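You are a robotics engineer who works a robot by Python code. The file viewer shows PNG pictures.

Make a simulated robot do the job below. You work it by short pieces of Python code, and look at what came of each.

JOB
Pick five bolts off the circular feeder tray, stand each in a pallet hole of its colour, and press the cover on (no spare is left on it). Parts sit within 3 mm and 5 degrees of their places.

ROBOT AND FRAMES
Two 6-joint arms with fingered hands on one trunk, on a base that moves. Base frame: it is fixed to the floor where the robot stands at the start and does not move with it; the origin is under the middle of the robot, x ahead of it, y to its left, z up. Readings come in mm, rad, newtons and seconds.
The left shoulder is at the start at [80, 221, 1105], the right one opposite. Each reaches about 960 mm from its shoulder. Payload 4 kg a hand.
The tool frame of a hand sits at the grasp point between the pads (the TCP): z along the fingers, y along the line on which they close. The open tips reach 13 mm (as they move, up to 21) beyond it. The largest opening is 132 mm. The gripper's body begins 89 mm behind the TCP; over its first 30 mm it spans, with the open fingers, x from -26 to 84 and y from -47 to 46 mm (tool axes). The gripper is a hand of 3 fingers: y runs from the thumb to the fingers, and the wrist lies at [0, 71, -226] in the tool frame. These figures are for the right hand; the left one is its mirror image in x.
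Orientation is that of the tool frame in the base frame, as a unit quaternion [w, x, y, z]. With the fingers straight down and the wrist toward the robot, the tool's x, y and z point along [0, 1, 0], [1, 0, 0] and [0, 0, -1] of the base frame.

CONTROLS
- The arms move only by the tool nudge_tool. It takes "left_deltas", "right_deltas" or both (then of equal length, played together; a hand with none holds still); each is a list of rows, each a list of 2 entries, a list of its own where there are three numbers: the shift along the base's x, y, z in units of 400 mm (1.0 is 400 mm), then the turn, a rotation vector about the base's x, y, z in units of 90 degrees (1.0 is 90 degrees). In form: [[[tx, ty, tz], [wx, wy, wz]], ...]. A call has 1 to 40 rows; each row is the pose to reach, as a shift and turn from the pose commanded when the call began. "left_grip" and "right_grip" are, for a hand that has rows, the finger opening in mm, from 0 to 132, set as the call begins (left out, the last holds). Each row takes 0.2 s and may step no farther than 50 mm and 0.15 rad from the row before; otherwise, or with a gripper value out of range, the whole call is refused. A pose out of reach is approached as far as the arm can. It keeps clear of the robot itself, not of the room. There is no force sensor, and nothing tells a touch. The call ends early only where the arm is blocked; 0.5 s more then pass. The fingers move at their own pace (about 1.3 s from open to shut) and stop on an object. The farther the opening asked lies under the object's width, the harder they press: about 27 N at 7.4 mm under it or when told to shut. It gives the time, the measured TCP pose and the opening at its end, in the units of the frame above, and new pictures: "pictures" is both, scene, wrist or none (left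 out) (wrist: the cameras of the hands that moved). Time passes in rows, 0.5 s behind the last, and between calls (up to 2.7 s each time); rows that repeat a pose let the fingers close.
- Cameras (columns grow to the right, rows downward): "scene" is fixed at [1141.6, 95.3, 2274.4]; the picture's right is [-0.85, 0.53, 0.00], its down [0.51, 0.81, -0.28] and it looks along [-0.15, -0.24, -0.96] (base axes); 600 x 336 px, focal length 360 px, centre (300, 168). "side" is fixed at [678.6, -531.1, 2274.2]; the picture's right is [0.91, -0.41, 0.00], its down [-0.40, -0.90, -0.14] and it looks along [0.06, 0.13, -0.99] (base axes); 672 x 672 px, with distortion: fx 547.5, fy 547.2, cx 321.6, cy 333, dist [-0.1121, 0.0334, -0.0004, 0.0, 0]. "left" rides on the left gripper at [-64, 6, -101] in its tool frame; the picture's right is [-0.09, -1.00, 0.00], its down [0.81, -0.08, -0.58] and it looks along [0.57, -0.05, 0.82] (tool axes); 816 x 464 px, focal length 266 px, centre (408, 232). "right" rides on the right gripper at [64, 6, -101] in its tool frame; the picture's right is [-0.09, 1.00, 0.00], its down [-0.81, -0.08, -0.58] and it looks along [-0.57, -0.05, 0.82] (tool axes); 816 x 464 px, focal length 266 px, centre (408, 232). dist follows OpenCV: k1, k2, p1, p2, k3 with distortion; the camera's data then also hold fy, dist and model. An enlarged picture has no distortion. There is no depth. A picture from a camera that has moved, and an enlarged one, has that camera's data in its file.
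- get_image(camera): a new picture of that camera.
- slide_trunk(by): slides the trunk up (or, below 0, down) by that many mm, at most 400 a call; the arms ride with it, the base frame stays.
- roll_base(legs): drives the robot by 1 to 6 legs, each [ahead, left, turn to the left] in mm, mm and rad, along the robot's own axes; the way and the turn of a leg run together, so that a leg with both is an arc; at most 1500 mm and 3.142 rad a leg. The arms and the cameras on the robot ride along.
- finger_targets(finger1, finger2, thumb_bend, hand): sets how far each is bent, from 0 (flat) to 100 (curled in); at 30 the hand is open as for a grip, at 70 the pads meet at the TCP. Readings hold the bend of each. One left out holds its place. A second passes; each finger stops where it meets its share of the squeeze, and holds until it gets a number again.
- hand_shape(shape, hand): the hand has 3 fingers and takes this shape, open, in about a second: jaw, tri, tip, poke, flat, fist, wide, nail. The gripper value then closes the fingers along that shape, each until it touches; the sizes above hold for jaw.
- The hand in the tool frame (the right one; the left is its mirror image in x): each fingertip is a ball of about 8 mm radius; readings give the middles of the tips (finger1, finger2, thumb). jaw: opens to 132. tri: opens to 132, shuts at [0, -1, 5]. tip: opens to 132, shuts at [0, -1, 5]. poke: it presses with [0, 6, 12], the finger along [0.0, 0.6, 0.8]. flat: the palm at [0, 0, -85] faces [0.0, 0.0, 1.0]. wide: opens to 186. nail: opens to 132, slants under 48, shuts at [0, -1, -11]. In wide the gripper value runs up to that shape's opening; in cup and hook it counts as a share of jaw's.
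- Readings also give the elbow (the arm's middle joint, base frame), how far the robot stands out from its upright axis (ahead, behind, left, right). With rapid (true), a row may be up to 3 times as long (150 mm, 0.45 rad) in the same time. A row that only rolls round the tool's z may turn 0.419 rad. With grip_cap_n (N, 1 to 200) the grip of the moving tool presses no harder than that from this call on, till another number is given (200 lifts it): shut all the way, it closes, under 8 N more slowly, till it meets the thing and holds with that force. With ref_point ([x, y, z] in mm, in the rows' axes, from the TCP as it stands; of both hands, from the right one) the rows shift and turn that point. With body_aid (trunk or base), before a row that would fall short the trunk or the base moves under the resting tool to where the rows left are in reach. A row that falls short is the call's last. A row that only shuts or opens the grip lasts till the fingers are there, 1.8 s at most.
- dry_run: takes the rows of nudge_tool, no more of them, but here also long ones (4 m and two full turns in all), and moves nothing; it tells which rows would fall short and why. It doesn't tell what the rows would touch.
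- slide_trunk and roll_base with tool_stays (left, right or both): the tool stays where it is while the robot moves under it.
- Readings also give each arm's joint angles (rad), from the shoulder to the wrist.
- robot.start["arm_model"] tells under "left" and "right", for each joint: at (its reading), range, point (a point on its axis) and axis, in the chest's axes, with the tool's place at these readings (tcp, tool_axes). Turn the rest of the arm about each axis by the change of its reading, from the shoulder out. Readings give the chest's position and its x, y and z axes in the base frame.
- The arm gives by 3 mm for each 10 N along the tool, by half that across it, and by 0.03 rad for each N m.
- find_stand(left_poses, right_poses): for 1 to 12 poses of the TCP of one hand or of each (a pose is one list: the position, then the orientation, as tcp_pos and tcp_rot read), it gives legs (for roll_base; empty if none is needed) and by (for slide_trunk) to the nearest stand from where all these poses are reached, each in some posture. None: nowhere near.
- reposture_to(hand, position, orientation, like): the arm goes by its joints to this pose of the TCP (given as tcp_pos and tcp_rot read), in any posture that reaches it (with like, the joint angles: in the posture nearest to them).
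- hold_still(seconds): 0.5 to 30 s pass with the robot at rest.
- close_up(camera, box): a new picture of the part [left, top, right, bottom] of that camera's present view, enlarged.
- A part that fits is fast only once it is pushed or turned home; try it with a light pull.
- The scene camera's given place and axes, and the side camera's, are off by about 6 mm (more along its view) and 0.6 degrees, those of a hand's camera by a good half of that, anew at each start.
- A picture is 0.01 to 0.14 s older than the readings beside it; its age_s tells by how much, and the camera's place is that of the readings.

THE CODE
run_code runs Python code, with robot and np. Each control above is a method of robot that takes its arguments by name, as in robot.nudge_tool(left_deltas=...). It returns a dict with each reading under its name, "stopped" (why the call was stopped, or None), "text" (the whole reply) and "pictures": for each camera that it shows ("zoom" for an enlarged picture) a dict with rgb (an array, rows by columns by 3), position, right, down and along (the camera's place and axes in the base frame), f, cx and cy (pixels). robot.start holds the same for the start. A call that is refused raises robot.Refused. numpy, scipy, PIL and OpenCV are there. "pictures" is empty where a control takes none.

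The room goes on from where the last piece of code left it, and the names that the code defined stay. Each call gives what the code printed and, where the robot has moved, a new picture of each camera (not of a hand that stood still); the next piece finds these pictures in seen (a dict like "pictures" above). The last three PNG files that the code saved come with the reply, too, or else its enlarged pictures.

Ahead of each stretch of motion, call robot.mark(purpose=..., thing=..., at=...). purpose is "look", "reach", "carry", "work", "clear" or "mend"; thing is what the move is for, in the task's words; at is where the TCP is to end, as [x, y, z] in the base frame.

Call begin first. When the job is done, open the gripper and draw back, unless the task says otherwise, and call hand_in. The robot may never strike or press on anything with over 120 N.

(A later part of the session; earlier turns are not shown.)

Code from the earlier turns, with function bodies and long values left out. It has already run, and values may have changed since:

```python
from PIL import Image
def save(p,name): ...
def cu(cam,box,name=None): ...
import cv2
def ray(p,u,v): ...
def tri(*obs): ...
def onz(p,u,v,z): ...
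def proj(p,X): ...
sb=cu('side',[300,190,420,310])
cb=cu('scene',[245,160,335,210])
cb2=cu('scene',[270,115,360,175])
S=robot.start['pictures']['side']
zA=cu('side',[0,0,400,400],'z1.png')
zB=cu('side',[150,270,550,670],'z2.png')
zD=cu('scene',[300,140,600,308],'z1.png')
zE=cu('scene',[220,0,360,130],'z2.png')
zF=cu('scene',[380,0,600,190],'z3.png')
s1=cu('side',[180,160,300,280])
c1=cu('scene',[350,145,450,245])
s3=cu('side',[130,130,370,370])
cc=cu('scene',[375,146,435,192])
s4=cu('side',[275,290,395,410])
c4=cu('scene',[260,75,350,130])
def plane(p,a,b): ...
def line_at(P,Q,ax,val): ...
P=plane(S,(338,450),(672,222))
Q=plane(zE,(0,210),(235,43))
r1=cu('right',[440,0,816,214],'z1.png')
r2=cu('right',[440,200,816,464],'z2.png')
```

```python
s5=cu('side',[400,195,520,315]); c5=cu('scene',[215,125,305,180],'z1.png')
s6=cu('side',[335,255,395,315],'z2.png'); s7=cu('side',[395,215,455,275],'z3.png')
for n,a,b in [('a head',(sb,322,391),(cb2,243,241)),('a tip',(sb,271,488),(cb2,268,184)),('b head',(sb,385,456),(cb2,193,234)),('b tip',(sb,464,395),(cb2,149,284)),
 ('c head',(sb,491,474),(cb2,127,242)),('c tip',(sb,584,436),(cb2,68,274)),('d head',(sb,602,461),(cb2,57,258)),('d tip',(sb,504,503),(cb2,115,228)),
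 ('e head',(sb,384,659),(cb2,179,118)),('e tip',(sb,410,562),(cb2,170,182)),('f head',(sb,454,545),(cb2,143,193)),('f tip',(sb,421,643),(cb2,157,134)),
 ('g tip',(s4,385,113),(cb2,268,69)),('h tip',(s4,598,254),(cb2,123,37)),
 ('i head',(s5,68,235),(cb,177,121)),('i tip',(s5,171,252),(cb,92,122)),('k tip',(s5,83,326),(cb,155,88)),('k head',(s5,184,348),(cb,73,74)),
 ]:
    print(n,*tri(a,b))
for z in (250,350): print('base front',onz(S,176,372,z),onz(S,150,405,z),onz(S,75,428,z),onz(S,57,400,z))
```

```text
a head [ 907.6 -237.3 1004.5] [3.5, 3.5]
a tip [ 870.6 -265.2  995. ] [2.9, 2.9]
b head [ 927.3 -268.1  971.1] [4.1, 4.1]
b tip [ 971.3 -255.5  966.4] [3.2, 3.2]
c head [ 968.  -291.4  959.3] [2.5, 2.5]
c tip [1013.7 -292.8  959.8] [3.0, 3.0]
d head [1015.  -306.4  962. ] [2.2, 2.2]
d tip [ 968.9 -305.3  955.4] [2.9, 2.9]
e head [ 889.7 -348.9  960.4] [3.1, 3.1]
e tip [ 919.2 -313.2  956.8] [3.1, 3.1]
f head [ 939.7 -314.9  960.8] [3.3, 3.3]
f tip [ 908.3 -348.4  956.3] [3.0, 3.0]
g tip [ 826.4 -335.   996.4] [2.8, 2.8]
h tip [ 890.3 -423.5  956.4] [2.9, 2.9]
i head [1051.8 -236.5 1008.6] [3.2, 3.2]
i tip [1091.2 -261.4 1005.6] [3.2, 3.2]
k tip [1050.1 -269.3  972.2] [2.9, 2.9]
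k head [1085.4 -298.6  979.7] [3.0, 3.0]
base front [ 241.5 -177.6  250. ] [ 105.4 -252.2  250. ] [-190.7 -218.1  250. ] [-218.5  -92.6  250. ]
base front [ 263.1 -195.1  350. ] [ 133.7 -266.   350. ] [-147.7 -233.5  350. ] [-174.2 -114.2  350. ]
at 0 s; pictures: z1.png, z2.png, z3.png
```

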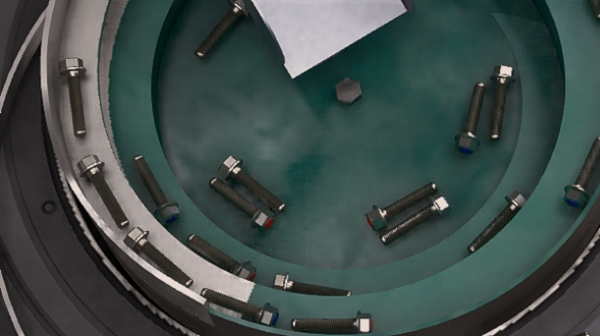

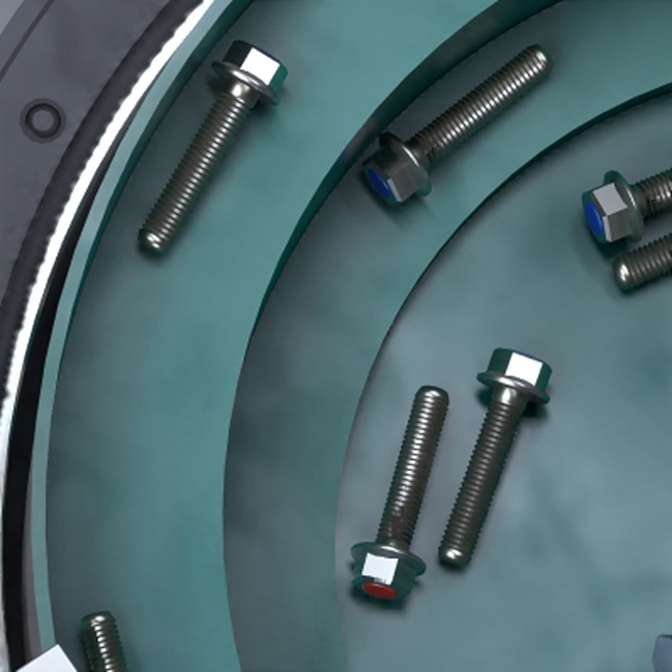

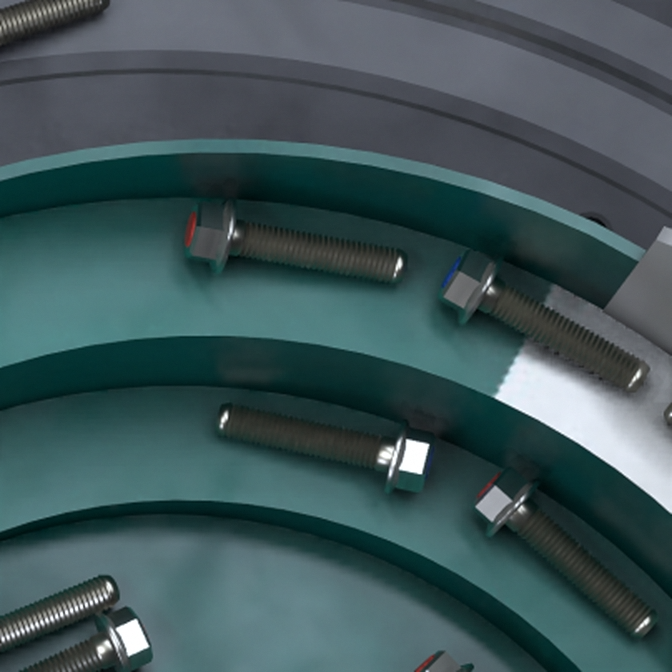

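```python
from scipy.spatial.transform import Rotation as Rot, Slerp
from scipy.optimize import least_squares
AM=robot.start['arm_model']
def rodr(a,t):
    K=np.array([[0,-a[2],a[1]],[a[2],0,-a[0]],[-a[1],a[0],0]]);return np.eye(3)+np.sin(t)*K+(1-np.cos(t))*K@K
JI=[0,1,3,4,5,6]
MD={}
for h in('left','right'):
    m=AM[h];ax=np.array(m['axis'],float);ax[JI]/=np.linalg.norm(ax[JI],axis=1)[:,None]
    R0=Rot.from_matrix(np.array(m['tool_axes']).T).as_matrix()
    MD[h]=dict(at=np.array(m['at'])[JI],ax=ax[JI],pt=np.array(m['point'],float)[JI],rg=np.array(m['range'])[JI],tcp=np.array(m['tcp'],float),R0=R0)
def fk(h,q):
    m=MD[h];R=np.eye(3);t=np.zeros(3);P=[];A=[]
    for i in range(6):
        P.append(R@m['pt'][i]+t);A.append(R@m['ax'][i])
        Ri=rodr(m['ax'][i],q[i]-m['at'][i]);t=t+R@(m['pt'][i]-Ri@m['pt'][i]);R=R@Ri
    return R@m['tcp']+t,R@m['R0'],np.array(P),np.array(A)
def ik(h,p,R,q0,it=60,lim=True):
    q=np.array(q0,float);rg=MD[h]['rg']
    for k in range(it):
        pp,RR,P,A=fk(h,q)
        e=np.r_[(p-pp)/300,Rot.from_matrix(R@RR.T).as_rotvec()]
        if np.abs(e).max()<2e-4:break
        J=np.vstack([np.cross(A,pp-P).T/300,A.T])
        dq=np.linalg.solve(J.T@J+1e-4*np.eye(6),J.T@e);n=np.abs(dq).max()
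        if n>0.4:dq*=0.4/n
        q=q+dq
        if lim:q=np.clip(q,rg[:,0],rg[:,1])
    return q,np.abs(e).max()
def qR(q): return Rot.from_quat([q[1],q[2],q[3],q[0]]).as_matrix()
def Rq(R): x=Rot.from_matrix(R).as_quat();return [x[3],x[0],x[1],x[2]]
np.set_printoptions(precision=2)
for h in MD:
    p,R,P,A=fk(h,MD[h]['at']);print(h,P,'\nwrist in tool',R.T@(P[4]-p),R.T@(P[5]-p),R.T@A[5])
    p,R,P,A=fk(h,np.zeros(6));print(p,R,P,A)
zb=cu('side',[0,270,200,470],'z1.png')
zl=cu('left',[0,0,816,464],'z2.png')
zr=cu('right',[160,180,700,464],'z3.png')
```

```text
left [[  77.8  220.6  103.9]
 [  78.   220.6    0.3]
 [ -15.9  158.9 -359.4]
 [  80.4  221.8 -372.5]
 [ 270.3  346.1 -321.6]
 [ 246.1  367.3 -383.7]] 
wrist in tool [  -0.03   70.65 -225.62] [  -0.04   25.67 -172.07] [-0.    0.64 -0.77]
[ 170.56  220.84 -934.67] [[ 0.    0.76  0.64]
 [ 1.   -0.    0.  ]
 [ 0.    0.64 -0.76]] [[  77.8   220.6   103.9 ]
 [  77.99  220.6     0.3 ]
 [ 116.62  220.73 -374.55]
 [  78.86  220.69 -483.99]
 [  79.25  220.75 -716.59]
 [  79.35  220.78 -786.53]] [[-0. -0.  1.]
 [-0. -1. -0.]
 [-0. -1. -0.]
 [-0. -0.  1.]
 [ 0. -1. -0.]
 [-0. -0.  1.]]
right [[  77.8 -221.1  103.8]
 [  78.  -221.     0.2]
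 [ 452.7 -188.8  -25.1]
 [ 440.6 -189.8   90.1]
 [ 342.1 -198.3  300.6]
 [ 297.2 -198.3  246.9]] 
wrist in tool [   0.07   70.78 -225.58] [   0.05   25.79 -171.96] [ 0.   -0.64  0.77]
[ 170.44 -221.   -934.96] [[ 0.    0.76  0.64]
 [ 1.   -0.   -0.  ]
 [ 0.    0.64 -0.76]] [[  77.8  -221.1   103.8 ]
 [  78.01 -221.      0.2 ]
 [ 116.62 -220.98 -374.75]
 [  78.85 -220.92 -484.25]
 [  79.28 -220.91 -716.81]
 [  79.41 -220.93 -786.81]] [[ 0.  0. -1.]
 [-0. -1. -0.]
 [-0. -1. -0.]
 [ 0.  0. -1.]
 [-0. -1. -0.]
 [ 0.  0. -1.]]
at 0 s; pictures: z1.png, z2.png, z3.png
```

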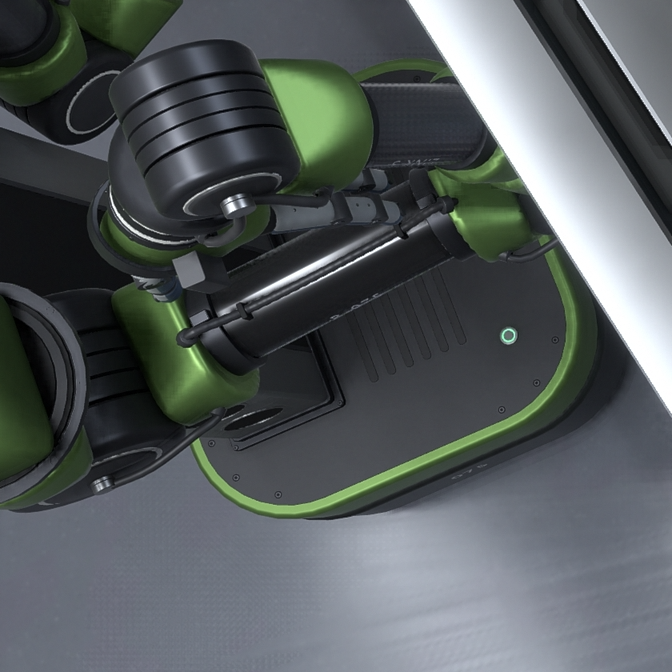

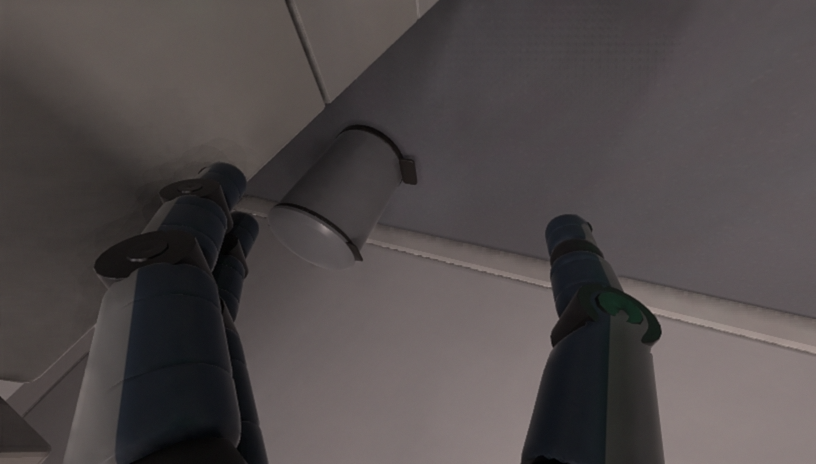

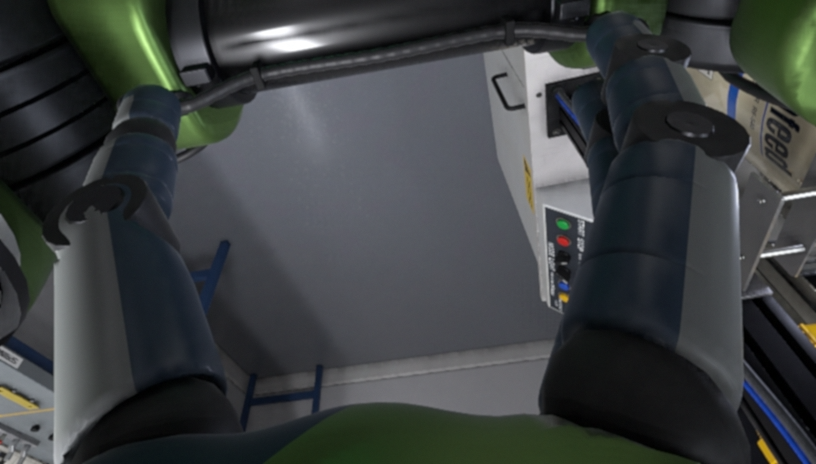

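```python
np.set_printoptions(precision=0)
for z in (150,250,350):
    print(z,[onz(zb,*p,z)[:2] for p in [(400,60),(360,78),(575,270),(583,320),(570,385),(520,432),(330,512),(270,517),(220,492),(193,445)]])
print('floor shadow',[onz(zb,*p,30)[:2] for p in [(600,330),(592,400),(545,450),(370,515)]])
Rc=robot.start['pictures']['right'];Lc=robot.start['pictures']['left']
MX=np.array([np.cos(np.radians(9.5)),np.sin(np.radians(9.5)),0]);MY=np.array([-MX[1],MX[0],0])
def mc(p): return np.array([p@MX,p@MY,p[2]])
for z in (0,60,120):print('cab bottom',z,[mc(onz(r1,*p,z)) for p in [(36,0),(57,235),(91,455)]],[mc(onz(r2,*p,z)) for p in [(230,0),(243,120)]],[mc(onz(Lc,*p,z)) for p in [(438,0),(328,103),(250,180)]])
for z in (660,675):print('table edge',z,[mc(onz(r1,*p,z)) for p in [(116,0),(128,205),(146,455)]],[mc(onz(r2,*p,z)) for p in [(276,10),(287,160)]])
print('post foot',[mc(onz(r2,*p,668)) for p in [(298,21),(301,83)]])
for z in (700,750,800):print('panel',z,[mc(onz(r2,*p,z)) for p in [(296,164),(301,283),(318,185)]])
def onx(p,u,v,x):
    o,d=ray(p,u,v);return mc(o+d*(x-o@MX)/(d@MX))
for x in (370,390,410):print('handle',x,onx(r2,237,14,x),onx(r2,252,50,x),onx(r2,254,10,x),onx(r2,272,48,x))
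print('black post',[onx(r2,*p,x) for x in (450,500) for p in [(545,290),(640,460),(530,400)]])
print('beam end',[mc(onz(zB,*p,1390)) for p in [(107,319),(165,409)]])
```

```text
150 [array([124., 265.]), array([ 70., 264.]), array([228., -73.]), array([ 214., -134.]), array([ 170., -202.]), array([  93., -231.]), array([-154., -227.]), array([-222., -203.]), array([-268., -150.]), array([-279.,  -84.])]
250 [array([150., 228.]), array([ 98., 227.]), array([249., -94.]), array([ 236., -153.]), array([ 194., -218.]), array([ 120., -245.]), array([-114., -242.]), array([-180., -219.]), array([-223., -168.]), array([-234., -105.])]
350 [array([176., 190.]), array([127., 189.]), array([ 270., -116.]), array([ 258., -172.]), array([ 218., -233.]), array([ 148., -259.]), array([ -75., -256.]), array([-138., -234.]), array([-179., -186.]), array([-188., -126.])]
floor shadow [array([ 203., -133.]), array([ 160., -213.]), array([  81., -249.]), array([-155., -235.])]
cab bottom 0 [array([458., -94.,   0.]), array([ 443., -466.,    0.]), array([  458., -1007.,     0.])] [array([ 469., -946.,    0.]), array([  466., -1463.,     0.])] [array([514., 415.,   0.]), array([863., 633.,   0.]), array([1527., 1063.,    0.])]
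cab bottom 60 [array([449., -98.,  60.]), array([ 435., -453.,   60.]), array([ 448., -968.,   60.])] [array([ 459., -910.,   60.]), array([  456., -1402.,    60.])] [array([494., 402.,  60.]), array([811., 600.,  60.]), array([1411.,  989.,   60.])]
cab bottom 120 [array([ 439., -102.,  120.]), array([ 426., -439.,  120.]), array([ 439., -929.,  120.])] [array([ 449., -874.,  120.]), array([  446., -1342.,   120.])] [array([475., 390., 120.]), array([758., 567., 120.]), array([1295.,  914.,  120.])]
table edge 660 [array([ 417., -154.,  660.]), array([ 417., -308.,  660.]), array([ 420., -597.,  660.])] [array([ 425., -585.,  660.]), array([ 431., -927.,  660.])]
table edge 675 [array([ 414., -154.,  675.]), array([ 413., -305.,  675.]), array([ 416., -587.,  675.])] [array([ 421., -575.,  675.]), array([ 427., -909.,  675.])]
post foot [array([ 455., -608.,  668.]), array([ 457., -732.,  668.])]
panel 700 [array([ 435., -893.,  700.]), array([  438., -1306.,   700.]), array([ 474., -963.,  700.])]
panel 750 [array([ 420., -832.,  750.]), array([  422., -1209.,   750.]), array([ 455., -895.,  750.])]
panel 800 [array([ 404., -770.,  800.]), array([  406., -1112.,   800.]), array([ 436., -828.,  800.])]
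handle 370 [ 370. -586.  647.] [ 370. -596.  732.] [ 370. -509.  765.] [ 370. -517.  839.]
handle 390 [ 390. -658.  535.] [ 390. -669.  635.] [ 390. -567.  674.] [ 390. -577.  761.]
handle 410 [ 410. -730.  423.] [ 410. -743.  538.] [ 410. -626.  583.] [ 410. -636.  684.]
black post [array([ 450., -523., 1127.]), array([ 450., -553., 1201.]), array([ 450., -628., 1150.]), array([ 500., -612., 1087.]), array([ 500., -650., 1181.]), array([ 500., -744., 1117.])]
beam end [array([ 384., -612., 1390.]), array([ 386., -716., 1390.])]
at 0 s; pictures: none, as the robot has not moved
```

```python
np.set_printoptions(precision=2)
UP=np.array([0,0,1.])
def unit(v): v=np.array(v,float);return v/np.linalg.norm(v)
def Rz(t): return rodr(UP,t)
def pickR(h,hand='right'):
    x=unit([h[0],h[1],0]);x=x if hand=='right' else -x;z=-UP;return np.array([x,np.cross(z,x),z]).T
def placeR(psi,pitch,hand='right'):
    a=np.array([np.cos(psi),np.sin(psi),0]);z=a*np.cos(pitch)-UP*np.sin(pitch);x=UP*np.cos(pitch)+a*np.sin(pitch)
    x=x if hand=='right' else -x
    return np.array([x,np.cross(z,x),z]).T
B={'red1':([1018.6,-167.8,985.8],[1065.5,-171.6,982.5]),'red2':([988.4,-173,985.2],[941.1,-166.5,981.9]),'blue1':([766.8,-291.9,984.9],[783.1,-247.1,982.6]),'blue2':([812.6,-208.5,985.1],[784.9,-247,980]),
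 'e':([889.7,-348.9,960.4],[919.2,-313.2,956.8]),'d':([1015,-306.4,962],[968.9,-305.3,955.4]),'f':([939.7,-314.9,960.8],[908.3,-348.4,956.3]),'c':([968,-291.4,959.3],[1013.7,-292.8,956])}
def pickpose(n,hand='right'):
    hd,tp=map(np.array,B[n]);h=unit((hd-tp)*[1,1,0]);return hd-15.5*h+[0,0,4.5],pickR(h,hand)
# closed-form style IK: position first, then both wrist branches
def wristof(h,p,R): return p+R@np.array([0,70.7,-225.6])
def iks(h,p,R):
    w=wristof(h,p,R);sh=MD[h]['pt'][1];d=w-sh;out=[]
    L1=np.hypot(38.6,375);L2=np.hypot(37.4,342.05);r=np.linalg.norm(d)
    if r>L1+L2-1:return []
    for back in(0,1):
        yaw=np.arctan2(d[1],d[0])+back*np.pi;yaw=(yaw+np.pi)%(2*np.pi)-np.pi;rho=np.hypot(d[0],d[1])*(1-2*back)
        q1=yaw if h=='left' else -yaw
        el=np.arccos(np.clip((r*r-L1*L1-L2*L2)/(2*L1*L2),-1,1));a1=np.arctan2(38.6,375);a2=np.arctan2(37.4,342.05)
        q4=el+a1+a2;q2=np.arctan2(rho,-d[2])-np.arctan2(L2*np.sin(el),L1+L2*np.cos(el))-a1
        _,R0,P,A=fk(h,[q1,q2,q4,0,0,0]);Rd=R@R0.T
        z=A[3];y=A[4];F=np.array([np.cross(y,z),y,z]).T;e=Rot.from_matrix(F.T@Rd@F).as_euler('ZYZ')
        for s in(0,1):
            w3=e if s==0 else np.array([e[0]+np.pi,-e[1],e[2]+np.pi]);w3=(w3+np.pi)%(2*np.pi)-np.pi
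            out.append(np.r_[q1,q2,q4,w3])
    return out
def margin(h,q): rg=MD[h]['rg'];return min((q-rg[:,0]).min(),(rg[:,1]-q).min())
def tochest(st,p,R):
    x,y,th,z=st;Q=Rz(th);return Q.T@(p-[x,y,z]),Q.T@R
def sols(h,st,p,R,mm=0.0):
    return [q for q in iks(h,*tochest(st,p,R)) if margin(h,q)>mm]
def stand(xm,ym,thm,z): p=xm*MX+ym*MY;return (p[0],p[1],np.radians(thm+9.5),z)
print(iks('right',*fk('right',MD['right']['at'])[:2])[0])
for st in [stand(110,-200,45,1300),stand(110,-250,60,1300),stand(130,-300,80,1300),stand(140,-100,0,1300)]:
    print('stand',np.array(st))
    for n in B: print(' ',n,sols('right',st,*pickpose(n),-0.3))
    for psi in(-40,-20,0,20): print('  place',psi,sols('right',st,np.array([640,140,738.]),placeR(np.radians(psi),0.11),-0.3))
    for n,p in(('cover',[520,-38,735]),('cover on',[636,140,745])):
      for s in(1,-1): print('  ',n,s,sols('right',st,np.array(p,float),pickR(s*MY),-0.3))
```

```text
[-0.09  1.4   2.18 -0.06  2.01  0.04]
stand [ 141.5  -179.1     0.95 1300.  ]
  red1 [array([0.74, 1.08, 0.76, 2.41, 1.97, 1.61]), array([ 0.74,  1.08,  0.76, -0.73, -1.97, -1.53])]
  red2 [array([ 0.95,  0.78,  1.38, -2.4 ,  1.92, -1.08]), array([ 0.95,  0.78,  1.38,  0.74, -1.92,  2.06])]
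  blue1 [array([0.98, 0.24, 2.34, 2.92, 1.9 , 0.18]), array([ 0.98,  0.24,  2.34, -0.22, -1.9 , -2.96])]
  blue2 []
  e [array([1.05, 0.47, 1.85, 2.77, 1.7 , 0.42]), array([ 1.05,  0.47,  1.85, -0.37, -1.7 , -2.72])]
  d [array([ 1.16,  0.89,  1.08, -2.38,  1.99, -1.44]), array([ 1.16,  0.89,  1.08,  0.76, -1.99,  1.7 ])]
  f []
  c [array([0.91, 0.81, 1.23, 2.37, 1.97, 1.3 ]), array([ 0.91,  0.81,  1.23, -0.77, -1.97, -1.84])]
  place -40 [array([-0.5 ,  0.55,  0.37,  1.57,  1.42,  0.72]), array([-0.5 ,  0.55,  0.37, -1.58, -1.42, -2.43])]
  place -20 [array([-0.52,  0.16,  0.99,  1.46,  1.13,  0.49]), array([-0.52,  0.16,  0.99, -1.68, -1.13, -2.65])]
  place 0 [array([-0.46, -0.07,  1.26,  1.28,  0.75,  0.54]), array([-0.46, -0.07,  1.26, -1.86, -0.75, -2.61])]
  place 20 [array([-0.27, -0.23,  1.41,  0.54,  0.34,  1.14]), array([-0.27, -0.23,  1.41, -2.6 , -0.34, -2.  ])]
   cover 1 []
   cover -1 [array([-0.21, -0.46,  2.18,  2.55,  1.34,  1.02]), array([-0.21, -0.46,  2.18, -0.59, -1.34, -2.12])]
   cover on 1 [array([ 0.09,  0.39,  1.3 , -2.61,  2.19, -2.24]), array([ 0.09,  0.39,  1.3 ,  0.53, -2.19,  0.9 ])]
   cover on -1 [array([-0.13,  0.11,  1.68,  2.59,  1.36,  0.91]), array([-0.13,  0.11,  1.68, -0.55, -1.36, -2.23])]
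stand [ 149.75 -228.42    1.21 1300.  ]
  red1 [array([1.01, 1.  , 0.93, 2.38, 2.03, 1.54]), array([ 1.01,  1.  ,  0.93, -0.76, -2.03, -1.6 ])]
  red2 [array([ 1.23,  0.73,  1.46, -2.38,  1.96, -1.06]), array([ 1.23,  0.73,  1.46,  0.76, -1.96,  2.08])]
  blue1 [array([1.28, 0.21, 2.4 , 2.95, 1.92, 0.15]), array([ 1.28,  0.21,  2.4 , -0.2 , -1.92, -2.99])]
  blue2 []
  e [array([1.34, 0.44, 1.91, 2.79, 1.72, 0.39]), array([ 1.34,  0.44,  1.91, -0.36, -1.72, -2.75])]
  d [array([ 1.44,  0.84,  1.17, -2.36,  2.04, -1.42]), array([ 1.44,  0.84,  1.17,  0.78, -2.04,  1.72])]
  f []
  c [array([1.19, 0.76, 1.33, 2.36, 1.99, 1.26]), array([ 1.19,  0.76,  1.33, -0.78, -1.99, -1.89])]
  place -40 [array([-0.27,  0.44,  0.56,  1.6 ,  1.45,  0.63]), array([-0.27,  0.44,  0.56, -1.55, -1.45, -2.51])]
  place -20 [array([-0.3 ,  0.12,  1.04,  1.49,  1.16,  0.48]), array([-0.3 ,  0.12,  1.04, -1.66, -1.16, -2.66])]
  place 0 [array([-0.25, -0.1 ,  1.3 ,  1.31,  0.8 ,  0.52]), array([-0.25, -0.1 ,  1.3 , -1.83, -0.8 , -2.63])]
  place 20 [array([-0.06, -0.27,  1.44,  0.65,  0.38,  1.04]), array([-0.06, -0.27,  1.44, -2.49, -0.38, -2.1 ])]
   cover 1 [array([ 0.43, -0.24,  2.02, -2.61,  2.31, -2.27]), array([ 0.43, -0.24,  2.02,  0.53, -2.31,  0.87])]
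   cover -1 [array([-0.01, -0.51,  2.21,  2.53,  1.36,  1.09]), array([-0.01, -0.51,  2.21, -0.61, -1.36, -2.06])]
   cover on 1 [array([ 0.34,  0.33,  1.39, -2.59,  2.21, -2.21]), array([ 0.34,  0.33,  1.39,  0.55, -2.21,  0.93])]
   cover on -1 [array([0.11, 0.07, 1.74, 2.58, 1.38, 0.93]), array([ 0.11,  0.07,  1.74, -0.56, -1.38, -2.22])]
stand [ 177.73 -274.43    1.56 1300.  ]
  red1 [array([1.41, 0.92, 1.08, 2.36, 2.05, 1.45]), array([ 1.41,  0.92,  1.08, -0.78, -2.05, -1.7 ])]
  red2 [array([ 1.64,  0.7 ,  1.52, -2.35,  2.02, -1.08]), array([ 1.64,  0.7 ,  1.52,  0.79, -2.02,  2.06])]
  blue1 [array([1.74, 0.18, 2.43, 3.02, 1.92, 0.09]), array([ 1.74,  0.18,  2.43, -0.12, -1.92, -3.05])]
  blue2 []
  e [array([1.77, 0.42, 1.94, 2.83, 1.71, 0.34]), array([ 1.77,  0.42,  1.94, -0.31, -1.71, -2.81])]
  d [array([ 1.85,  0.82,  1.21, -2.35,  2.08, -1.45]), array([ 1.85,  0.82,  1.21,  0.79, -2.08,  1.69])]
  f []
  c [array([1.6 , 0.72, 1.4 , 2.36, 1.98, 1.19]), array([ 1.6 ,  0.72,  1.4 , -0.78, -1.98, -1.95])]
  place -40 [array([0.05, 0.28, 0.82, 1.62, 1.48, 0.53]), array([ 0.05,  0.28,  0.82, -1.52, -1.48, -2.61])]
  place -20 [array([0.01, 0.02, 1.17, 1.51, 1.2 , 0.45]), array([ 0.01,  0.02,  1.17, -1.63, -1.2 , -2.69])]
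  place 0 [array([ 0.05, -0.2 ,  1.39,  1.33,  0.84,  0.51]), array([ 0.05, -0.2 ,  1.39, -1.81, -0.84, -2.63])]
  place 20 [array([ 0.26, -0.36,  1.51,  0.67,  0.41,  1.04]), array([ 0.26, -0.36,  1.51, -2.47, -0.41, -2.11])]
   cover 1 []
   cover -1 [array([ 0.32, -0.62,  2.27,  2.52,  1.32,  1.13]), array([ 0.32, -0.62,  2.27, -0.62, -1.32, -2.01])]
   cover on 1 [array([ 0.71,  0.23,  1.53, -2.59,  2.26, -2.21]), array([ 0.71,  0.23,  1.53,  0.55, -2.26,  0.93])]
   cover on -1 [array([ 0.46, -0.03,  1.85,  2.59,  1.38,  0.91]), array([ 0.46, -0.03,  1.85, -0.55, -1.38, -2.23])]
stand [ 154.58  -75.52    0.17 1300.  ]
  red1 []
  red2 [array([ 0.11,  1.13,  0.68, -2.46,  1.63, -1.27]), array([ 0.11,  1.13,  0.68,  0.68, -1.63,  1.87])]
  blue1 [array([0.1 , 0.43, 2.02, 2.87, 1.79, 0.26]), array([ 0.1 ,  0.43,  2.02, -0.27, -1.79, -2.88])]
  blue2 []
  e [array([0.19, 0.69, 1.45, 2.73, 1.56, 0.55]), array([ 0.19,  0.69,  1.45, -0.41, -1.56, -2.59])]
  d []
  f []
  c []
  place -40 []
  place -20 [array([-1.1 ,  0.38,  0.67,  1.29,  0.96,  0.65]), array([-1.1 ,  0.38,  0.67, -1.86, -0.96, -2.49]), array([ 2.04, -1.02,  0.67, -2.18,  1.28,  1.35]), array([ 2.04, -1.02,  0.67,  0.97, -1.28, -1.79])]
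  place 0 [array([-1.01,  0.11,  1.05,  1.03,  0.55,  0.73]), array([-1.01,  0.11,  1.05, -2.11, -0.55, -2.41]), array([ 2.14, -1.12,  1.05, -2.67,  1.43,  1.61]), array([ 2.14, -1.12,  1.05,  0.47, -1.43, -1.53])]
  place 20 [array([-0.82, -0.02,  1.21, -0.23,  0.3 ,  1.86]), array([-0.82, -0.02,  1.21,  2.91, -0.3 , -1.28])]
   cover 1 []
   cover -1 [array([-0.74, -0.23,  2.01,  2.67,  1.26,  0.76]), array([-0.74, -0.23,  2.01, -0.47, -1.26, -2.38])]
   cover on 1 [array([-0.61,  0.73,  0.72, -2.72,  2.02, -2.45]), array([-0.61,  0.73,  0.72,  0.42, -2.02,  0.69])]
   cover on -1 [array([-0.77,  0.34,  1.37,  2.64,  1.22,  0.83]), array([-0.77,  0.34,  1.37, -0.5 , -1.22, -2.31])]
at 0 s; pictures: none, as the robot has not moved
```

```python
def best(h,st,p,R):
    s=iks(h,*tochest(st,p,R))
    if not s: return None
    return max(s,key=lambda q:margin(h,q))
p,R=pickpose('blue2')
for th,xm in((0,145),(20,115),(45,100),(70,115)):
  for z in(1350,1450,1580):
    row=[]
    for ym in(-50,-150,-250,-350,-450):
        q=best('right',stand(xm,ym,th,z),p,R);row.append('  --  ' if q is None else '%6.2f'%margin('right',q))
    print(th,z,row,'shoulder dy',round(80*np.sin(np.radians(th))-221*np.cos(np.radians(th))))
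for n in('blue2','red2','f','d','red1'):
  p,R=pickpose(n,'left')
  for th,xm in((20,115),(0,145),(-20,115),(-45,100)):
    row=[]
    for ym in(-50,-150,-250,-350,-450):
        q=best('left',stand(xm,ym,th,1300),p,R);row.append('  --  ' if q is None else '%6.2f'%margin('left',q))
    print(n,th,row)
zy=cu('side',[345,435,440,530],'z1.png')
zz=cu('side',[370,235,430,295],'z2.png')
zq=cu('side',[290,265,350,325],'z3.png')
```

```text
0 1350 [' -0.54', ' -0.47', ' -0.36', ' -0.22', ' -0.05'] shoulder dy -221
0 1450 [' -0.34', ' -0.28', ' -0.18', ' -0.04', '  0.14'] shoulder dy -221
0 1580 ['  0.03', '  0.06', '  0.15', '  0.32', '  --  '] shoulder dy -221
20 1350 [' -0.64', ' -0.57', ' -0.46', ' -0.32', ' -0.17'] shoulder dy -180
20 1450 [' -0.44', ' -0.39', ' -0.28', ' -0.15', '  0.00'] shoulder dy -180
20 1580 [' -0.09', ' -0.07', '  0.02', '  0.14', '  0.31'] shoulder dy -180
45 1350 [' -0.75', ' -0.71', ' -0.61', ' -0.48', ' -0.33'] shoulder dy -100
45 1450 [' -0.53', ' -0.51', ' -0.43', ' -0.31', ' -0.17'] shoulder dy -100
45 1580 [' -0.17', ' -0.18', ' -0.13', ' -0.02', '  0.11'] shoulder dy -100
70 1350 [' -0.77', ' -0.81', ' -0.76', ' -0.64', ' -0.50'] shoulder dy 0
70 1450 [' -0.53', ' -0.59', ' -0.56', ' -0.47', ' -0.33'] shoulder dy 0
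70 1580 [' -0.15', ' -0.24', ' -0.24', ' -0.17', ' -0.05'] shoulder dy 0
blue2 20 ['  --  ', '  0.11', '  0.18', '  0.28', '  0.39']
blue2 0 [' -0.12', ' -0.02', '  0.08', '  0.18', '  0.24']
blue2 -20 [' -0.13', ' -0.03', '  0.08', '  0.19', '  0.16']
blue2 -45 [' -0.09', '  0.01', '  0.13', '  0.11', '  0.04']
red2 20 ['  --  ', '  --  ', '  --  ', '  --  ', '  --  ']
red2 0 ['  --  ', '  --  ', '  --  ', '  --  ', '  --  ']
red2 -20 ['  --  ', '  --  ', '  --  ', '  0.14', '  0.03']
red2 -45 ['  0.34', '  0.19', '  0.03', ' -0.09', ' -0.17']
f 20 ['  --  ', '  --  ', '  --  ', '  --  ', '  --  ']
f 0 ['  --  ', '  --  ', '  --  ', '  0.32', '  0.41']
f -20 ['  --  ', '  --  ', '  0.21', '  0.30', '  0.40']
f -45 ['  0.05', '  0.13', '  0.22', '  0.32', '  0.29']
d 20 ['  --  ', '  --  ', '  --  ', '  --  ', '  --  ']
d 0 ['  --  ', '  --  ', '  --  ', '  --  ', '  --  ']
d -20 ['  --  ', '  --  ', '  --  ', '  --  ', '  0.30']
d -45 ['  --  ', '  --  ', '  0.36', '  0.18', '  0.05']
red1 20 ['  --  ', '  --  ', '  --  ', '  --  ', '  --  ']
red1 0 ['  --  ', '  --  ', '  --  ', '  --  ', '  --  ']
red1 -20 ['  --  ', '  --  ', '  --  ', '  --  ', '  --  ']
red1 -45 ['  --  ', '  --  ', '  0.27', '  0.21', '  0.25']
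at 0 s; pictures: z1.png, z2.png, z3.png
```

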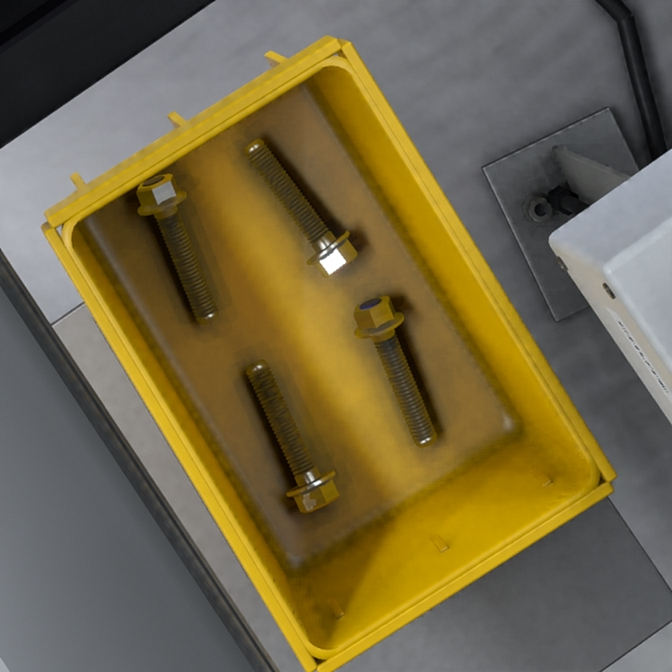

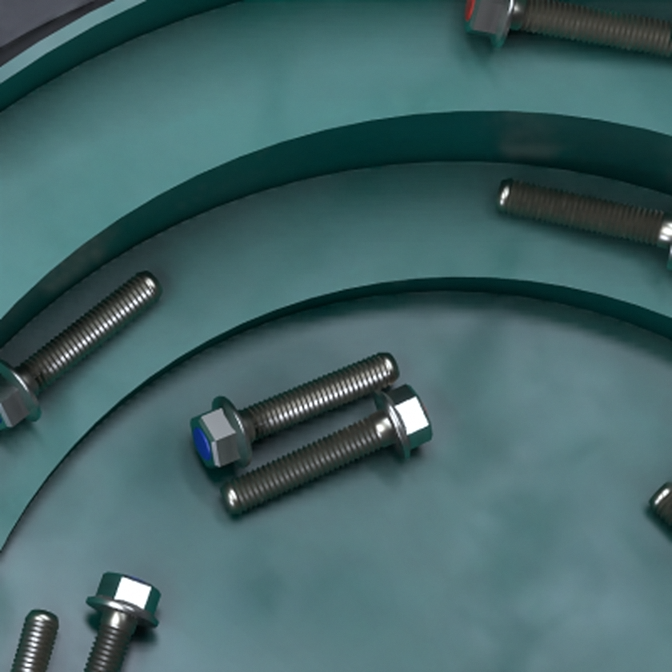

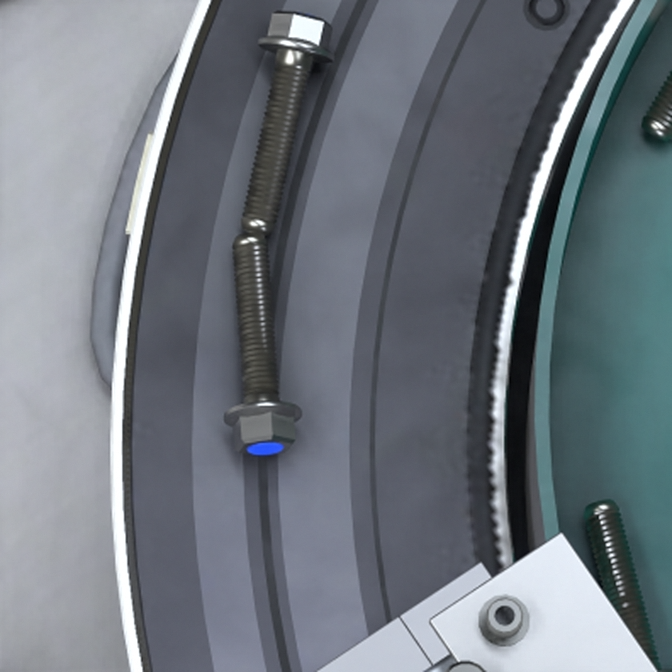

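```python
sr=cu('side',[395,180,475,260]); cr=cu('scene',[210,165,300,215])
def ortho(p,x0,x1,y0,y1,z,res):
    xs=np.arange(x0,x1,res);ys=np.arange(y1,y0,-res);X,Y=np.meshgrid(xs,ys)
    return samp(p,np.stack([X,Y,np.full_like(X,z)],-1))
def samp(p,P):
    D=P-np.array(p['position']);zz=D@np.array(p['along'])
    u=p['cx']+p['f']*(D@np.array(p['right']))/zz;v=p['cy']+p['f']*(D@np.array(p['down']))/zz
    return cv2.remap(np.asarray(p['rgb']).astype(np.uint8),u.astype(np.float32),v.astype(np.float32),cv2.INTER_CUBIC)
cen=np.array([983,-385.2])
rr=np.arange(160,300,0.2);an=np.radians(np.linspace(50,75,200))
Rr,An=np.meshgrid(rr,an)
P=np.stack([cen[0]+Rr*np.cos(An),cen[1]+Rr*np.sin(An),np.full_like(Rr,977)],-1)
a=samp(sr,P);b=samp(cr,P)
im=np.vstack([a,np.clip(b*1.8,0,255).astype(np.uint8)]).copy()
for r in range(160,300,10):
    cv2.line(im,(int((r-160)*5),190),(int((r-160)*5),210),(255,255,0),1);cv2.putText(im,str(r),(int((r-160)*5),225),0,0.35,(255,255,0))
Image.fromarray(im).save('z1.png');save(sr,'z2.png');save(cr,'z3.png')
u=np.array([np.cos(np.radians(62)),np.sin(np.radians(62))]);pt=cen+240*u
for p in(sr,cr): print(((pt-p['position'][:2])@u)/(p['position'][2]-977))
```

```text
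0.39448750964395823
-0.19940998013454336
at 0 s; pictures: z1.png, z2.png, z3.png
```

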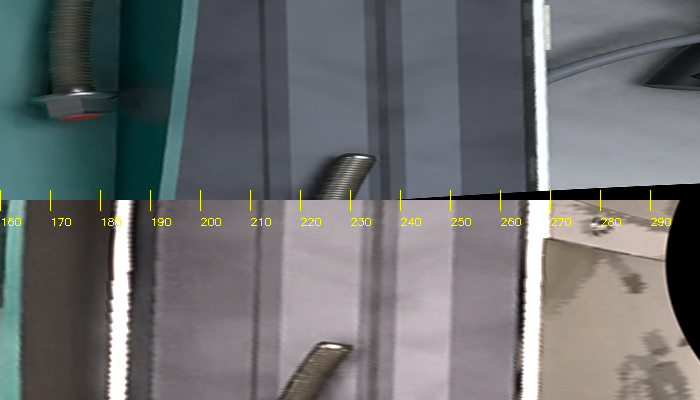

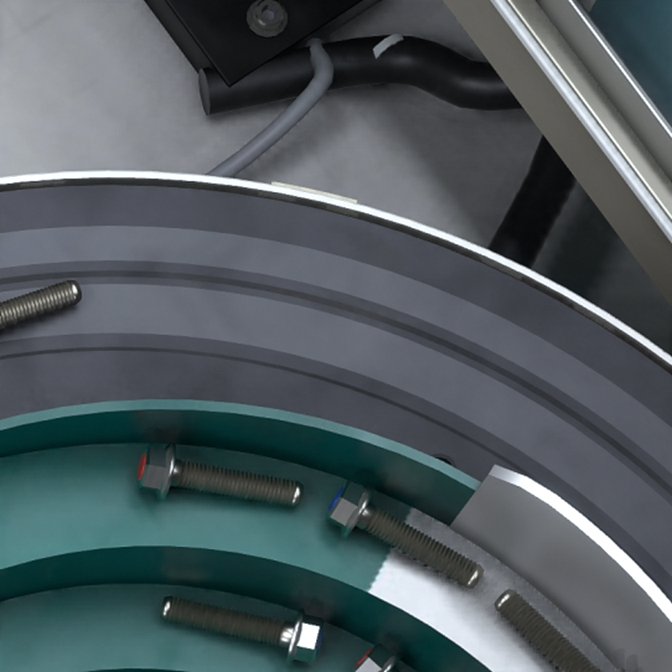

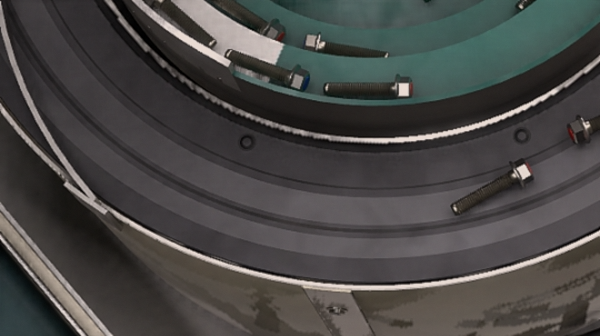

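```python
sw=cu('side',[315,205,465,355]); cw=cu('scene',[215,120,335,200])
rr=np.arange(80,260,0.25);rows=[]
def slope(p,az,r):
    u=np.array([np.cos(np.radians(az)),np.sin(np.radians(az))]);return ((cen+r*u-p['position'][:2])@u)/(p['position'][2]-1000)
ims=[]
for az in (77,93,135,152):
    an=np.radians(np.linspace(az-5,az+5,70));Rr,An=np.meshgrid(rr,an)
    P=np.stack([cen[0]+Rr*np.cos(An),cen[1]+Rr*np.sin(An),np.full_like(Rr,1000)],-1)
    im=np.vstack([samp(sw,P),np.clip(samp(cw,P)*2.,0,255).astype(np.uint8),np.zeros((20,len(rr),3),np.uint8)]).copy()
    for r in range(80,260,10):
        cv2.line(im,(int((r-80)*4),135),(int((r-80)*4),146),(255,255,0),1);cv2.putText(im,str(r),(int((r-80)*4),156),0,0.35,(255,255,0))
    ims.append(im);print(az,slope(sw,az,175),slope(cw,az,175))
Image.fromarray(np.vstack(ims)).resize((1440,1280)).save('z1.png')
# hand camera in the tool frame
def totool(p,r,hand='right'):
    R=qR(r[hand+'_tcp_rot']);t=np.array(r[hand+'_tcp_pos']);o=dict(p)
    o['position']=R.T@(np.array(p['position'])-t)
    for k in('right','down','along'):o[k]=R.T@np.array(p[k])
    return o
T=totool(zr,robot.start);print(T['position'],T['right'],T['down'],T['along'])
def ontx(p,u,v,x): o,d=ray(p,u,v);return o+d*(x-o[0])/d[0]
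print('f1 discs',ontx(T,690,124,23),ontx(T,650,46,21),'thumb',ontx(T,100,200,11))
print('tips proj',[proj(T,t) for t in robot.start['right_fingertips']])
print('f1 edges',[ontx(T,*p,12) for p in[(742,380),(738,200),(700,100),(565,310),(595,220),(615,150)]],'thumb',[ontx(T,*p,0) for p in[(55,440),(55,260),(225,390),(175,255)]])
save(zr,'z2.png')
zh=cu('side',[40,290,140,390],'z3.png')
```

```text
77 0.30264926494619243 -0.2580524586850616
93 0.23918457388191827 -0.23269068486302716
135 0.049382808964002746 -0.04128819276832214
152 -0.019834677645421333 0.07019334769994137
[  64.9    6.3 -102.3] [-0.09  1.    0.  ] [-0.81 -0.07 -0.58] [-0.57 -0.05  0.82]
f1 discs [ 23.    51.75 -51.76] [ 21.    62.41 -21.86] thumb [ 11.   -52.78 -47.79]
tips proj [array([630.61,  29.16]), array([608.66, 101.57]), array([140.67, 105.99])]
f1 edges [array([ 12.  ,  41.86, -82.93]), array([ 12.  ,  58.96, -58.04]), array([ 12.  ,  70.45, -30.81]), array([ 12.  ,  26.09, -74.27]), array([ 12.  ,  35.95, -60.29]), array([ 12.  ,  46.44, -44.54])] thumb [array([  0.  , -44.41, -82.76]), array([  0.  , -64.9 , -52.84]), array([  0.  , -21.87, -77.39]), array([  0.  , -39.61, -53.28])]
at 0 s; pictures: z1.png, z2.png, z3.png
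```

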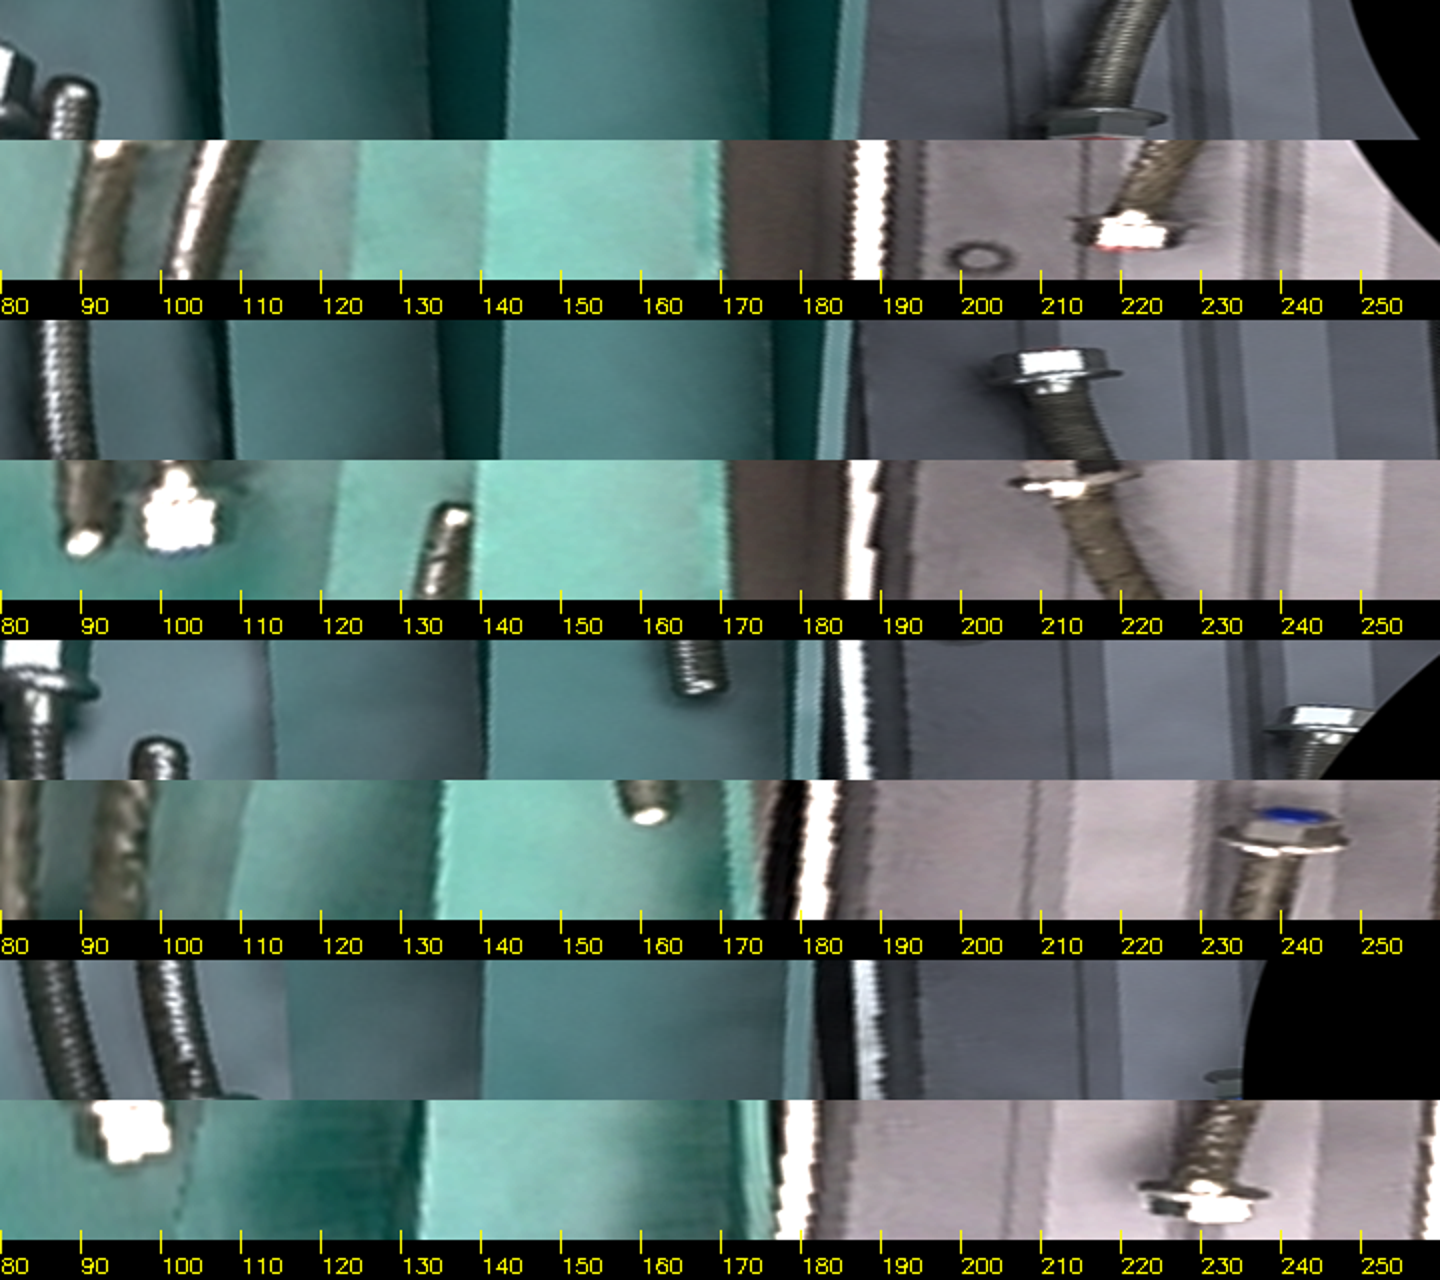

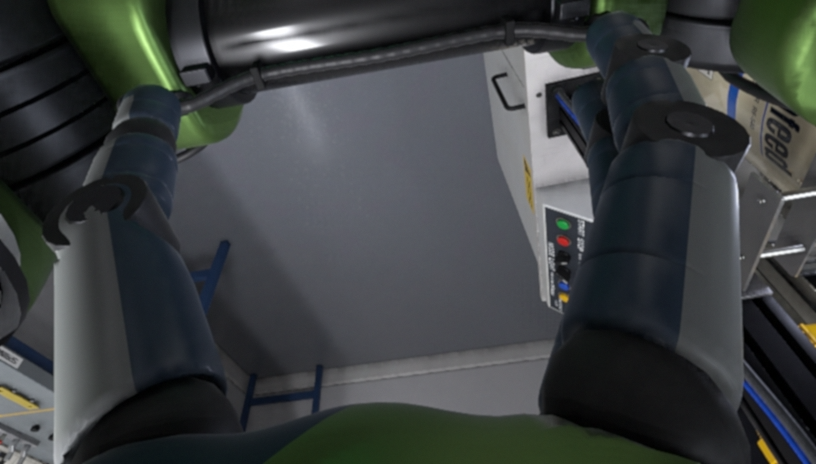

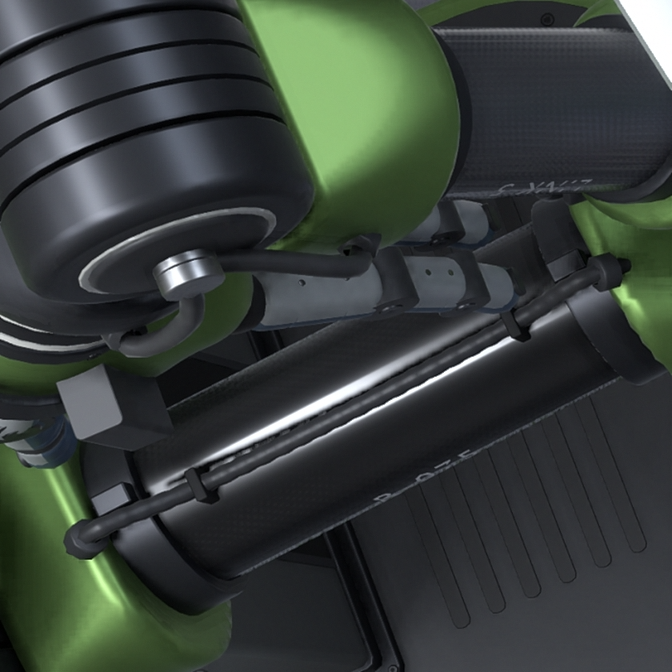

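```python
B['d2']=([1040,-306.4,962],[994,-305.3,955.4])
def pk(n,yaw=-7):
    p,R=pickpose(n);return p,Rz(np.radians(yaw))@R
H0={'Rfar':[636.3,191.8,705],'Rmid':[615.2,161.2,705],'Bmid':[645.6,138.5,705],'Rnear':[624.7,107.9,705],'Bend':[655.1,85.5,705]}
PSI={'Rfar':-5,'Rmid':-8,'Bmid':-12,'Rnear':-16,'Bend':-20}
poses=[(n,*pk(n)) for n in('blue1','red1','red2','c','d2')]
poses+=[(n+'^',p+[0,0,90],R) for n,p,R in poses]
poses+=[(n,np.array(H0[n])+[0,0,24],placeR(np.radians(PSI[n]),0.11)) for n in H0]
poses+=[('cover',np.array([520,-38,725.]),pickR(-MY)),('coveron',np.array([636,140,735.]),pickR(-MY))]
def score(st,show=False):
    m=9
    for n,p,R in poses:
        s=[q for q in iks('right',*tochest(st,p,R)) if q[4]>0 and abs(q[0])<2]
        if not s:
            if show:print(n,None)
            m=min(m,-1);continue
        q=s[0];mm=min(margin('right',q),(q[2]-0.45)*0.5);m=min(m,mm)
        if show:print('%8s'%n,q,round(mm,2),'elbow',mc(Rz(st[2])@fk('right',q)[2][2]+[st[0],st[1],st[3]]).round())
    return m
res=[]
for th in(40,45,50,55,60,70):
    t=np.radians(th);xm=420-20-(105*(np.cos(t)+np.sin(t))+140)
    for ym in range(-360,-150,25):
        for z in range(1250,1420,25):res.append((score(stand(xm,ym,th,z)),xm,ym,th,z))
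res.sort(reverse=True)
for r_ in res[:8]:print(np.array(r_))
score(stand(*res[0][1:]),True)
```

```text
[  -0.03  112.07 -160.     40.   1350.  ]
[  -0.05  112.07 -185.     50.   1375.  ]
[  -0.05  111.51 -160.     45.   1350.  ]
[  -0.05  111.51 -160.     45.   1375.  ]
[  -0.06  111.51 -185.     45.   1350.  ]
[  -0.06  112.07 -185.     40.   1350.  ]
[  -0.07  113.76 -210.     55.   1375.  ]
[  -0.07  112.07 -185.     50.   1350.  ]
   blue1 [0.93 0.16 2.25 2.88 1.75 0.27] -0.01 elbow [ 409. -301.  986.]
    red1 [0.69 1.17 0.44 2.47 1.84 1.84] -0.0 elbow [ 674. -275. 1239.]
    red2 [ 0.89  0.72  1.31 -2.45  1.79 -1.1 ] 0.22 elbow [ 586. -332. 1095.]
       c [0.86 0.82 1.05 2.4  1.9  1.49] 0.11 elbow [ 611. -328. 1123.]
      d2 [ 1.09  0.98  0.76 -2.43  1.75 -1.53] 0.15 elbow [ 621. -406. 1172.]
  blue1^ [0.93 0.37 2.32 2.85 2.02 0.19] -0.01 elbow [ 480. -317. 1014.]
   red1^ [0.69 1.2  0.63 2.42 2.02 1.68] -0.01 elbow [ 678. -275. 1251.]
   red2^ [ 0.89  0.84  1.38 -2.41  1.93 -0.97] 0.08 elbow [ 613. -337. 1128.]
      c^ [0.86 0.91 1.15 2.35 2.04 1.34] -0.03 elbow [ 629. -331. 1150.]
     d2^ [ 1.09  1.04  0.9  -2.4   1.9  -1.39] 0.11 elbow [ 631. -410. 1194.]
    Rfar [-0.57  0.22  0.69  1.12  0.94  0.85] 0.12 elbow [ 350. -164.  993.]
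    Rmid [-0.63  0.14  0.8   1.23  1.01  0.77] 0.18 elbow [ 337. -190.  985.]
    Bmid [-0.54  0.13  0.81  1.23  1.    0.77] 0.18 elbow [ 343. -196.  984.]
   Rnear [-0.6   0.08  0.89  1.33  1.09  0.71] 0.22 elbow [ 332. -215.  979.]
    Bend [-0.51  0.07  0.89  1.31  1.07  0.72] 0.22 elbow [ 338. -218.  979.]
   cover [-0.21 -0.49  2.02  2.55  1.13  1.05] 0.31 elbow [ 226. -391. 1001.]
 coveron [-0.17  0.07  1.55  2.59  1.19  0.96] 0.28 elbow [ 357. -229.  979.]
at 0 s; pictures: none, as the robot has not moved
```

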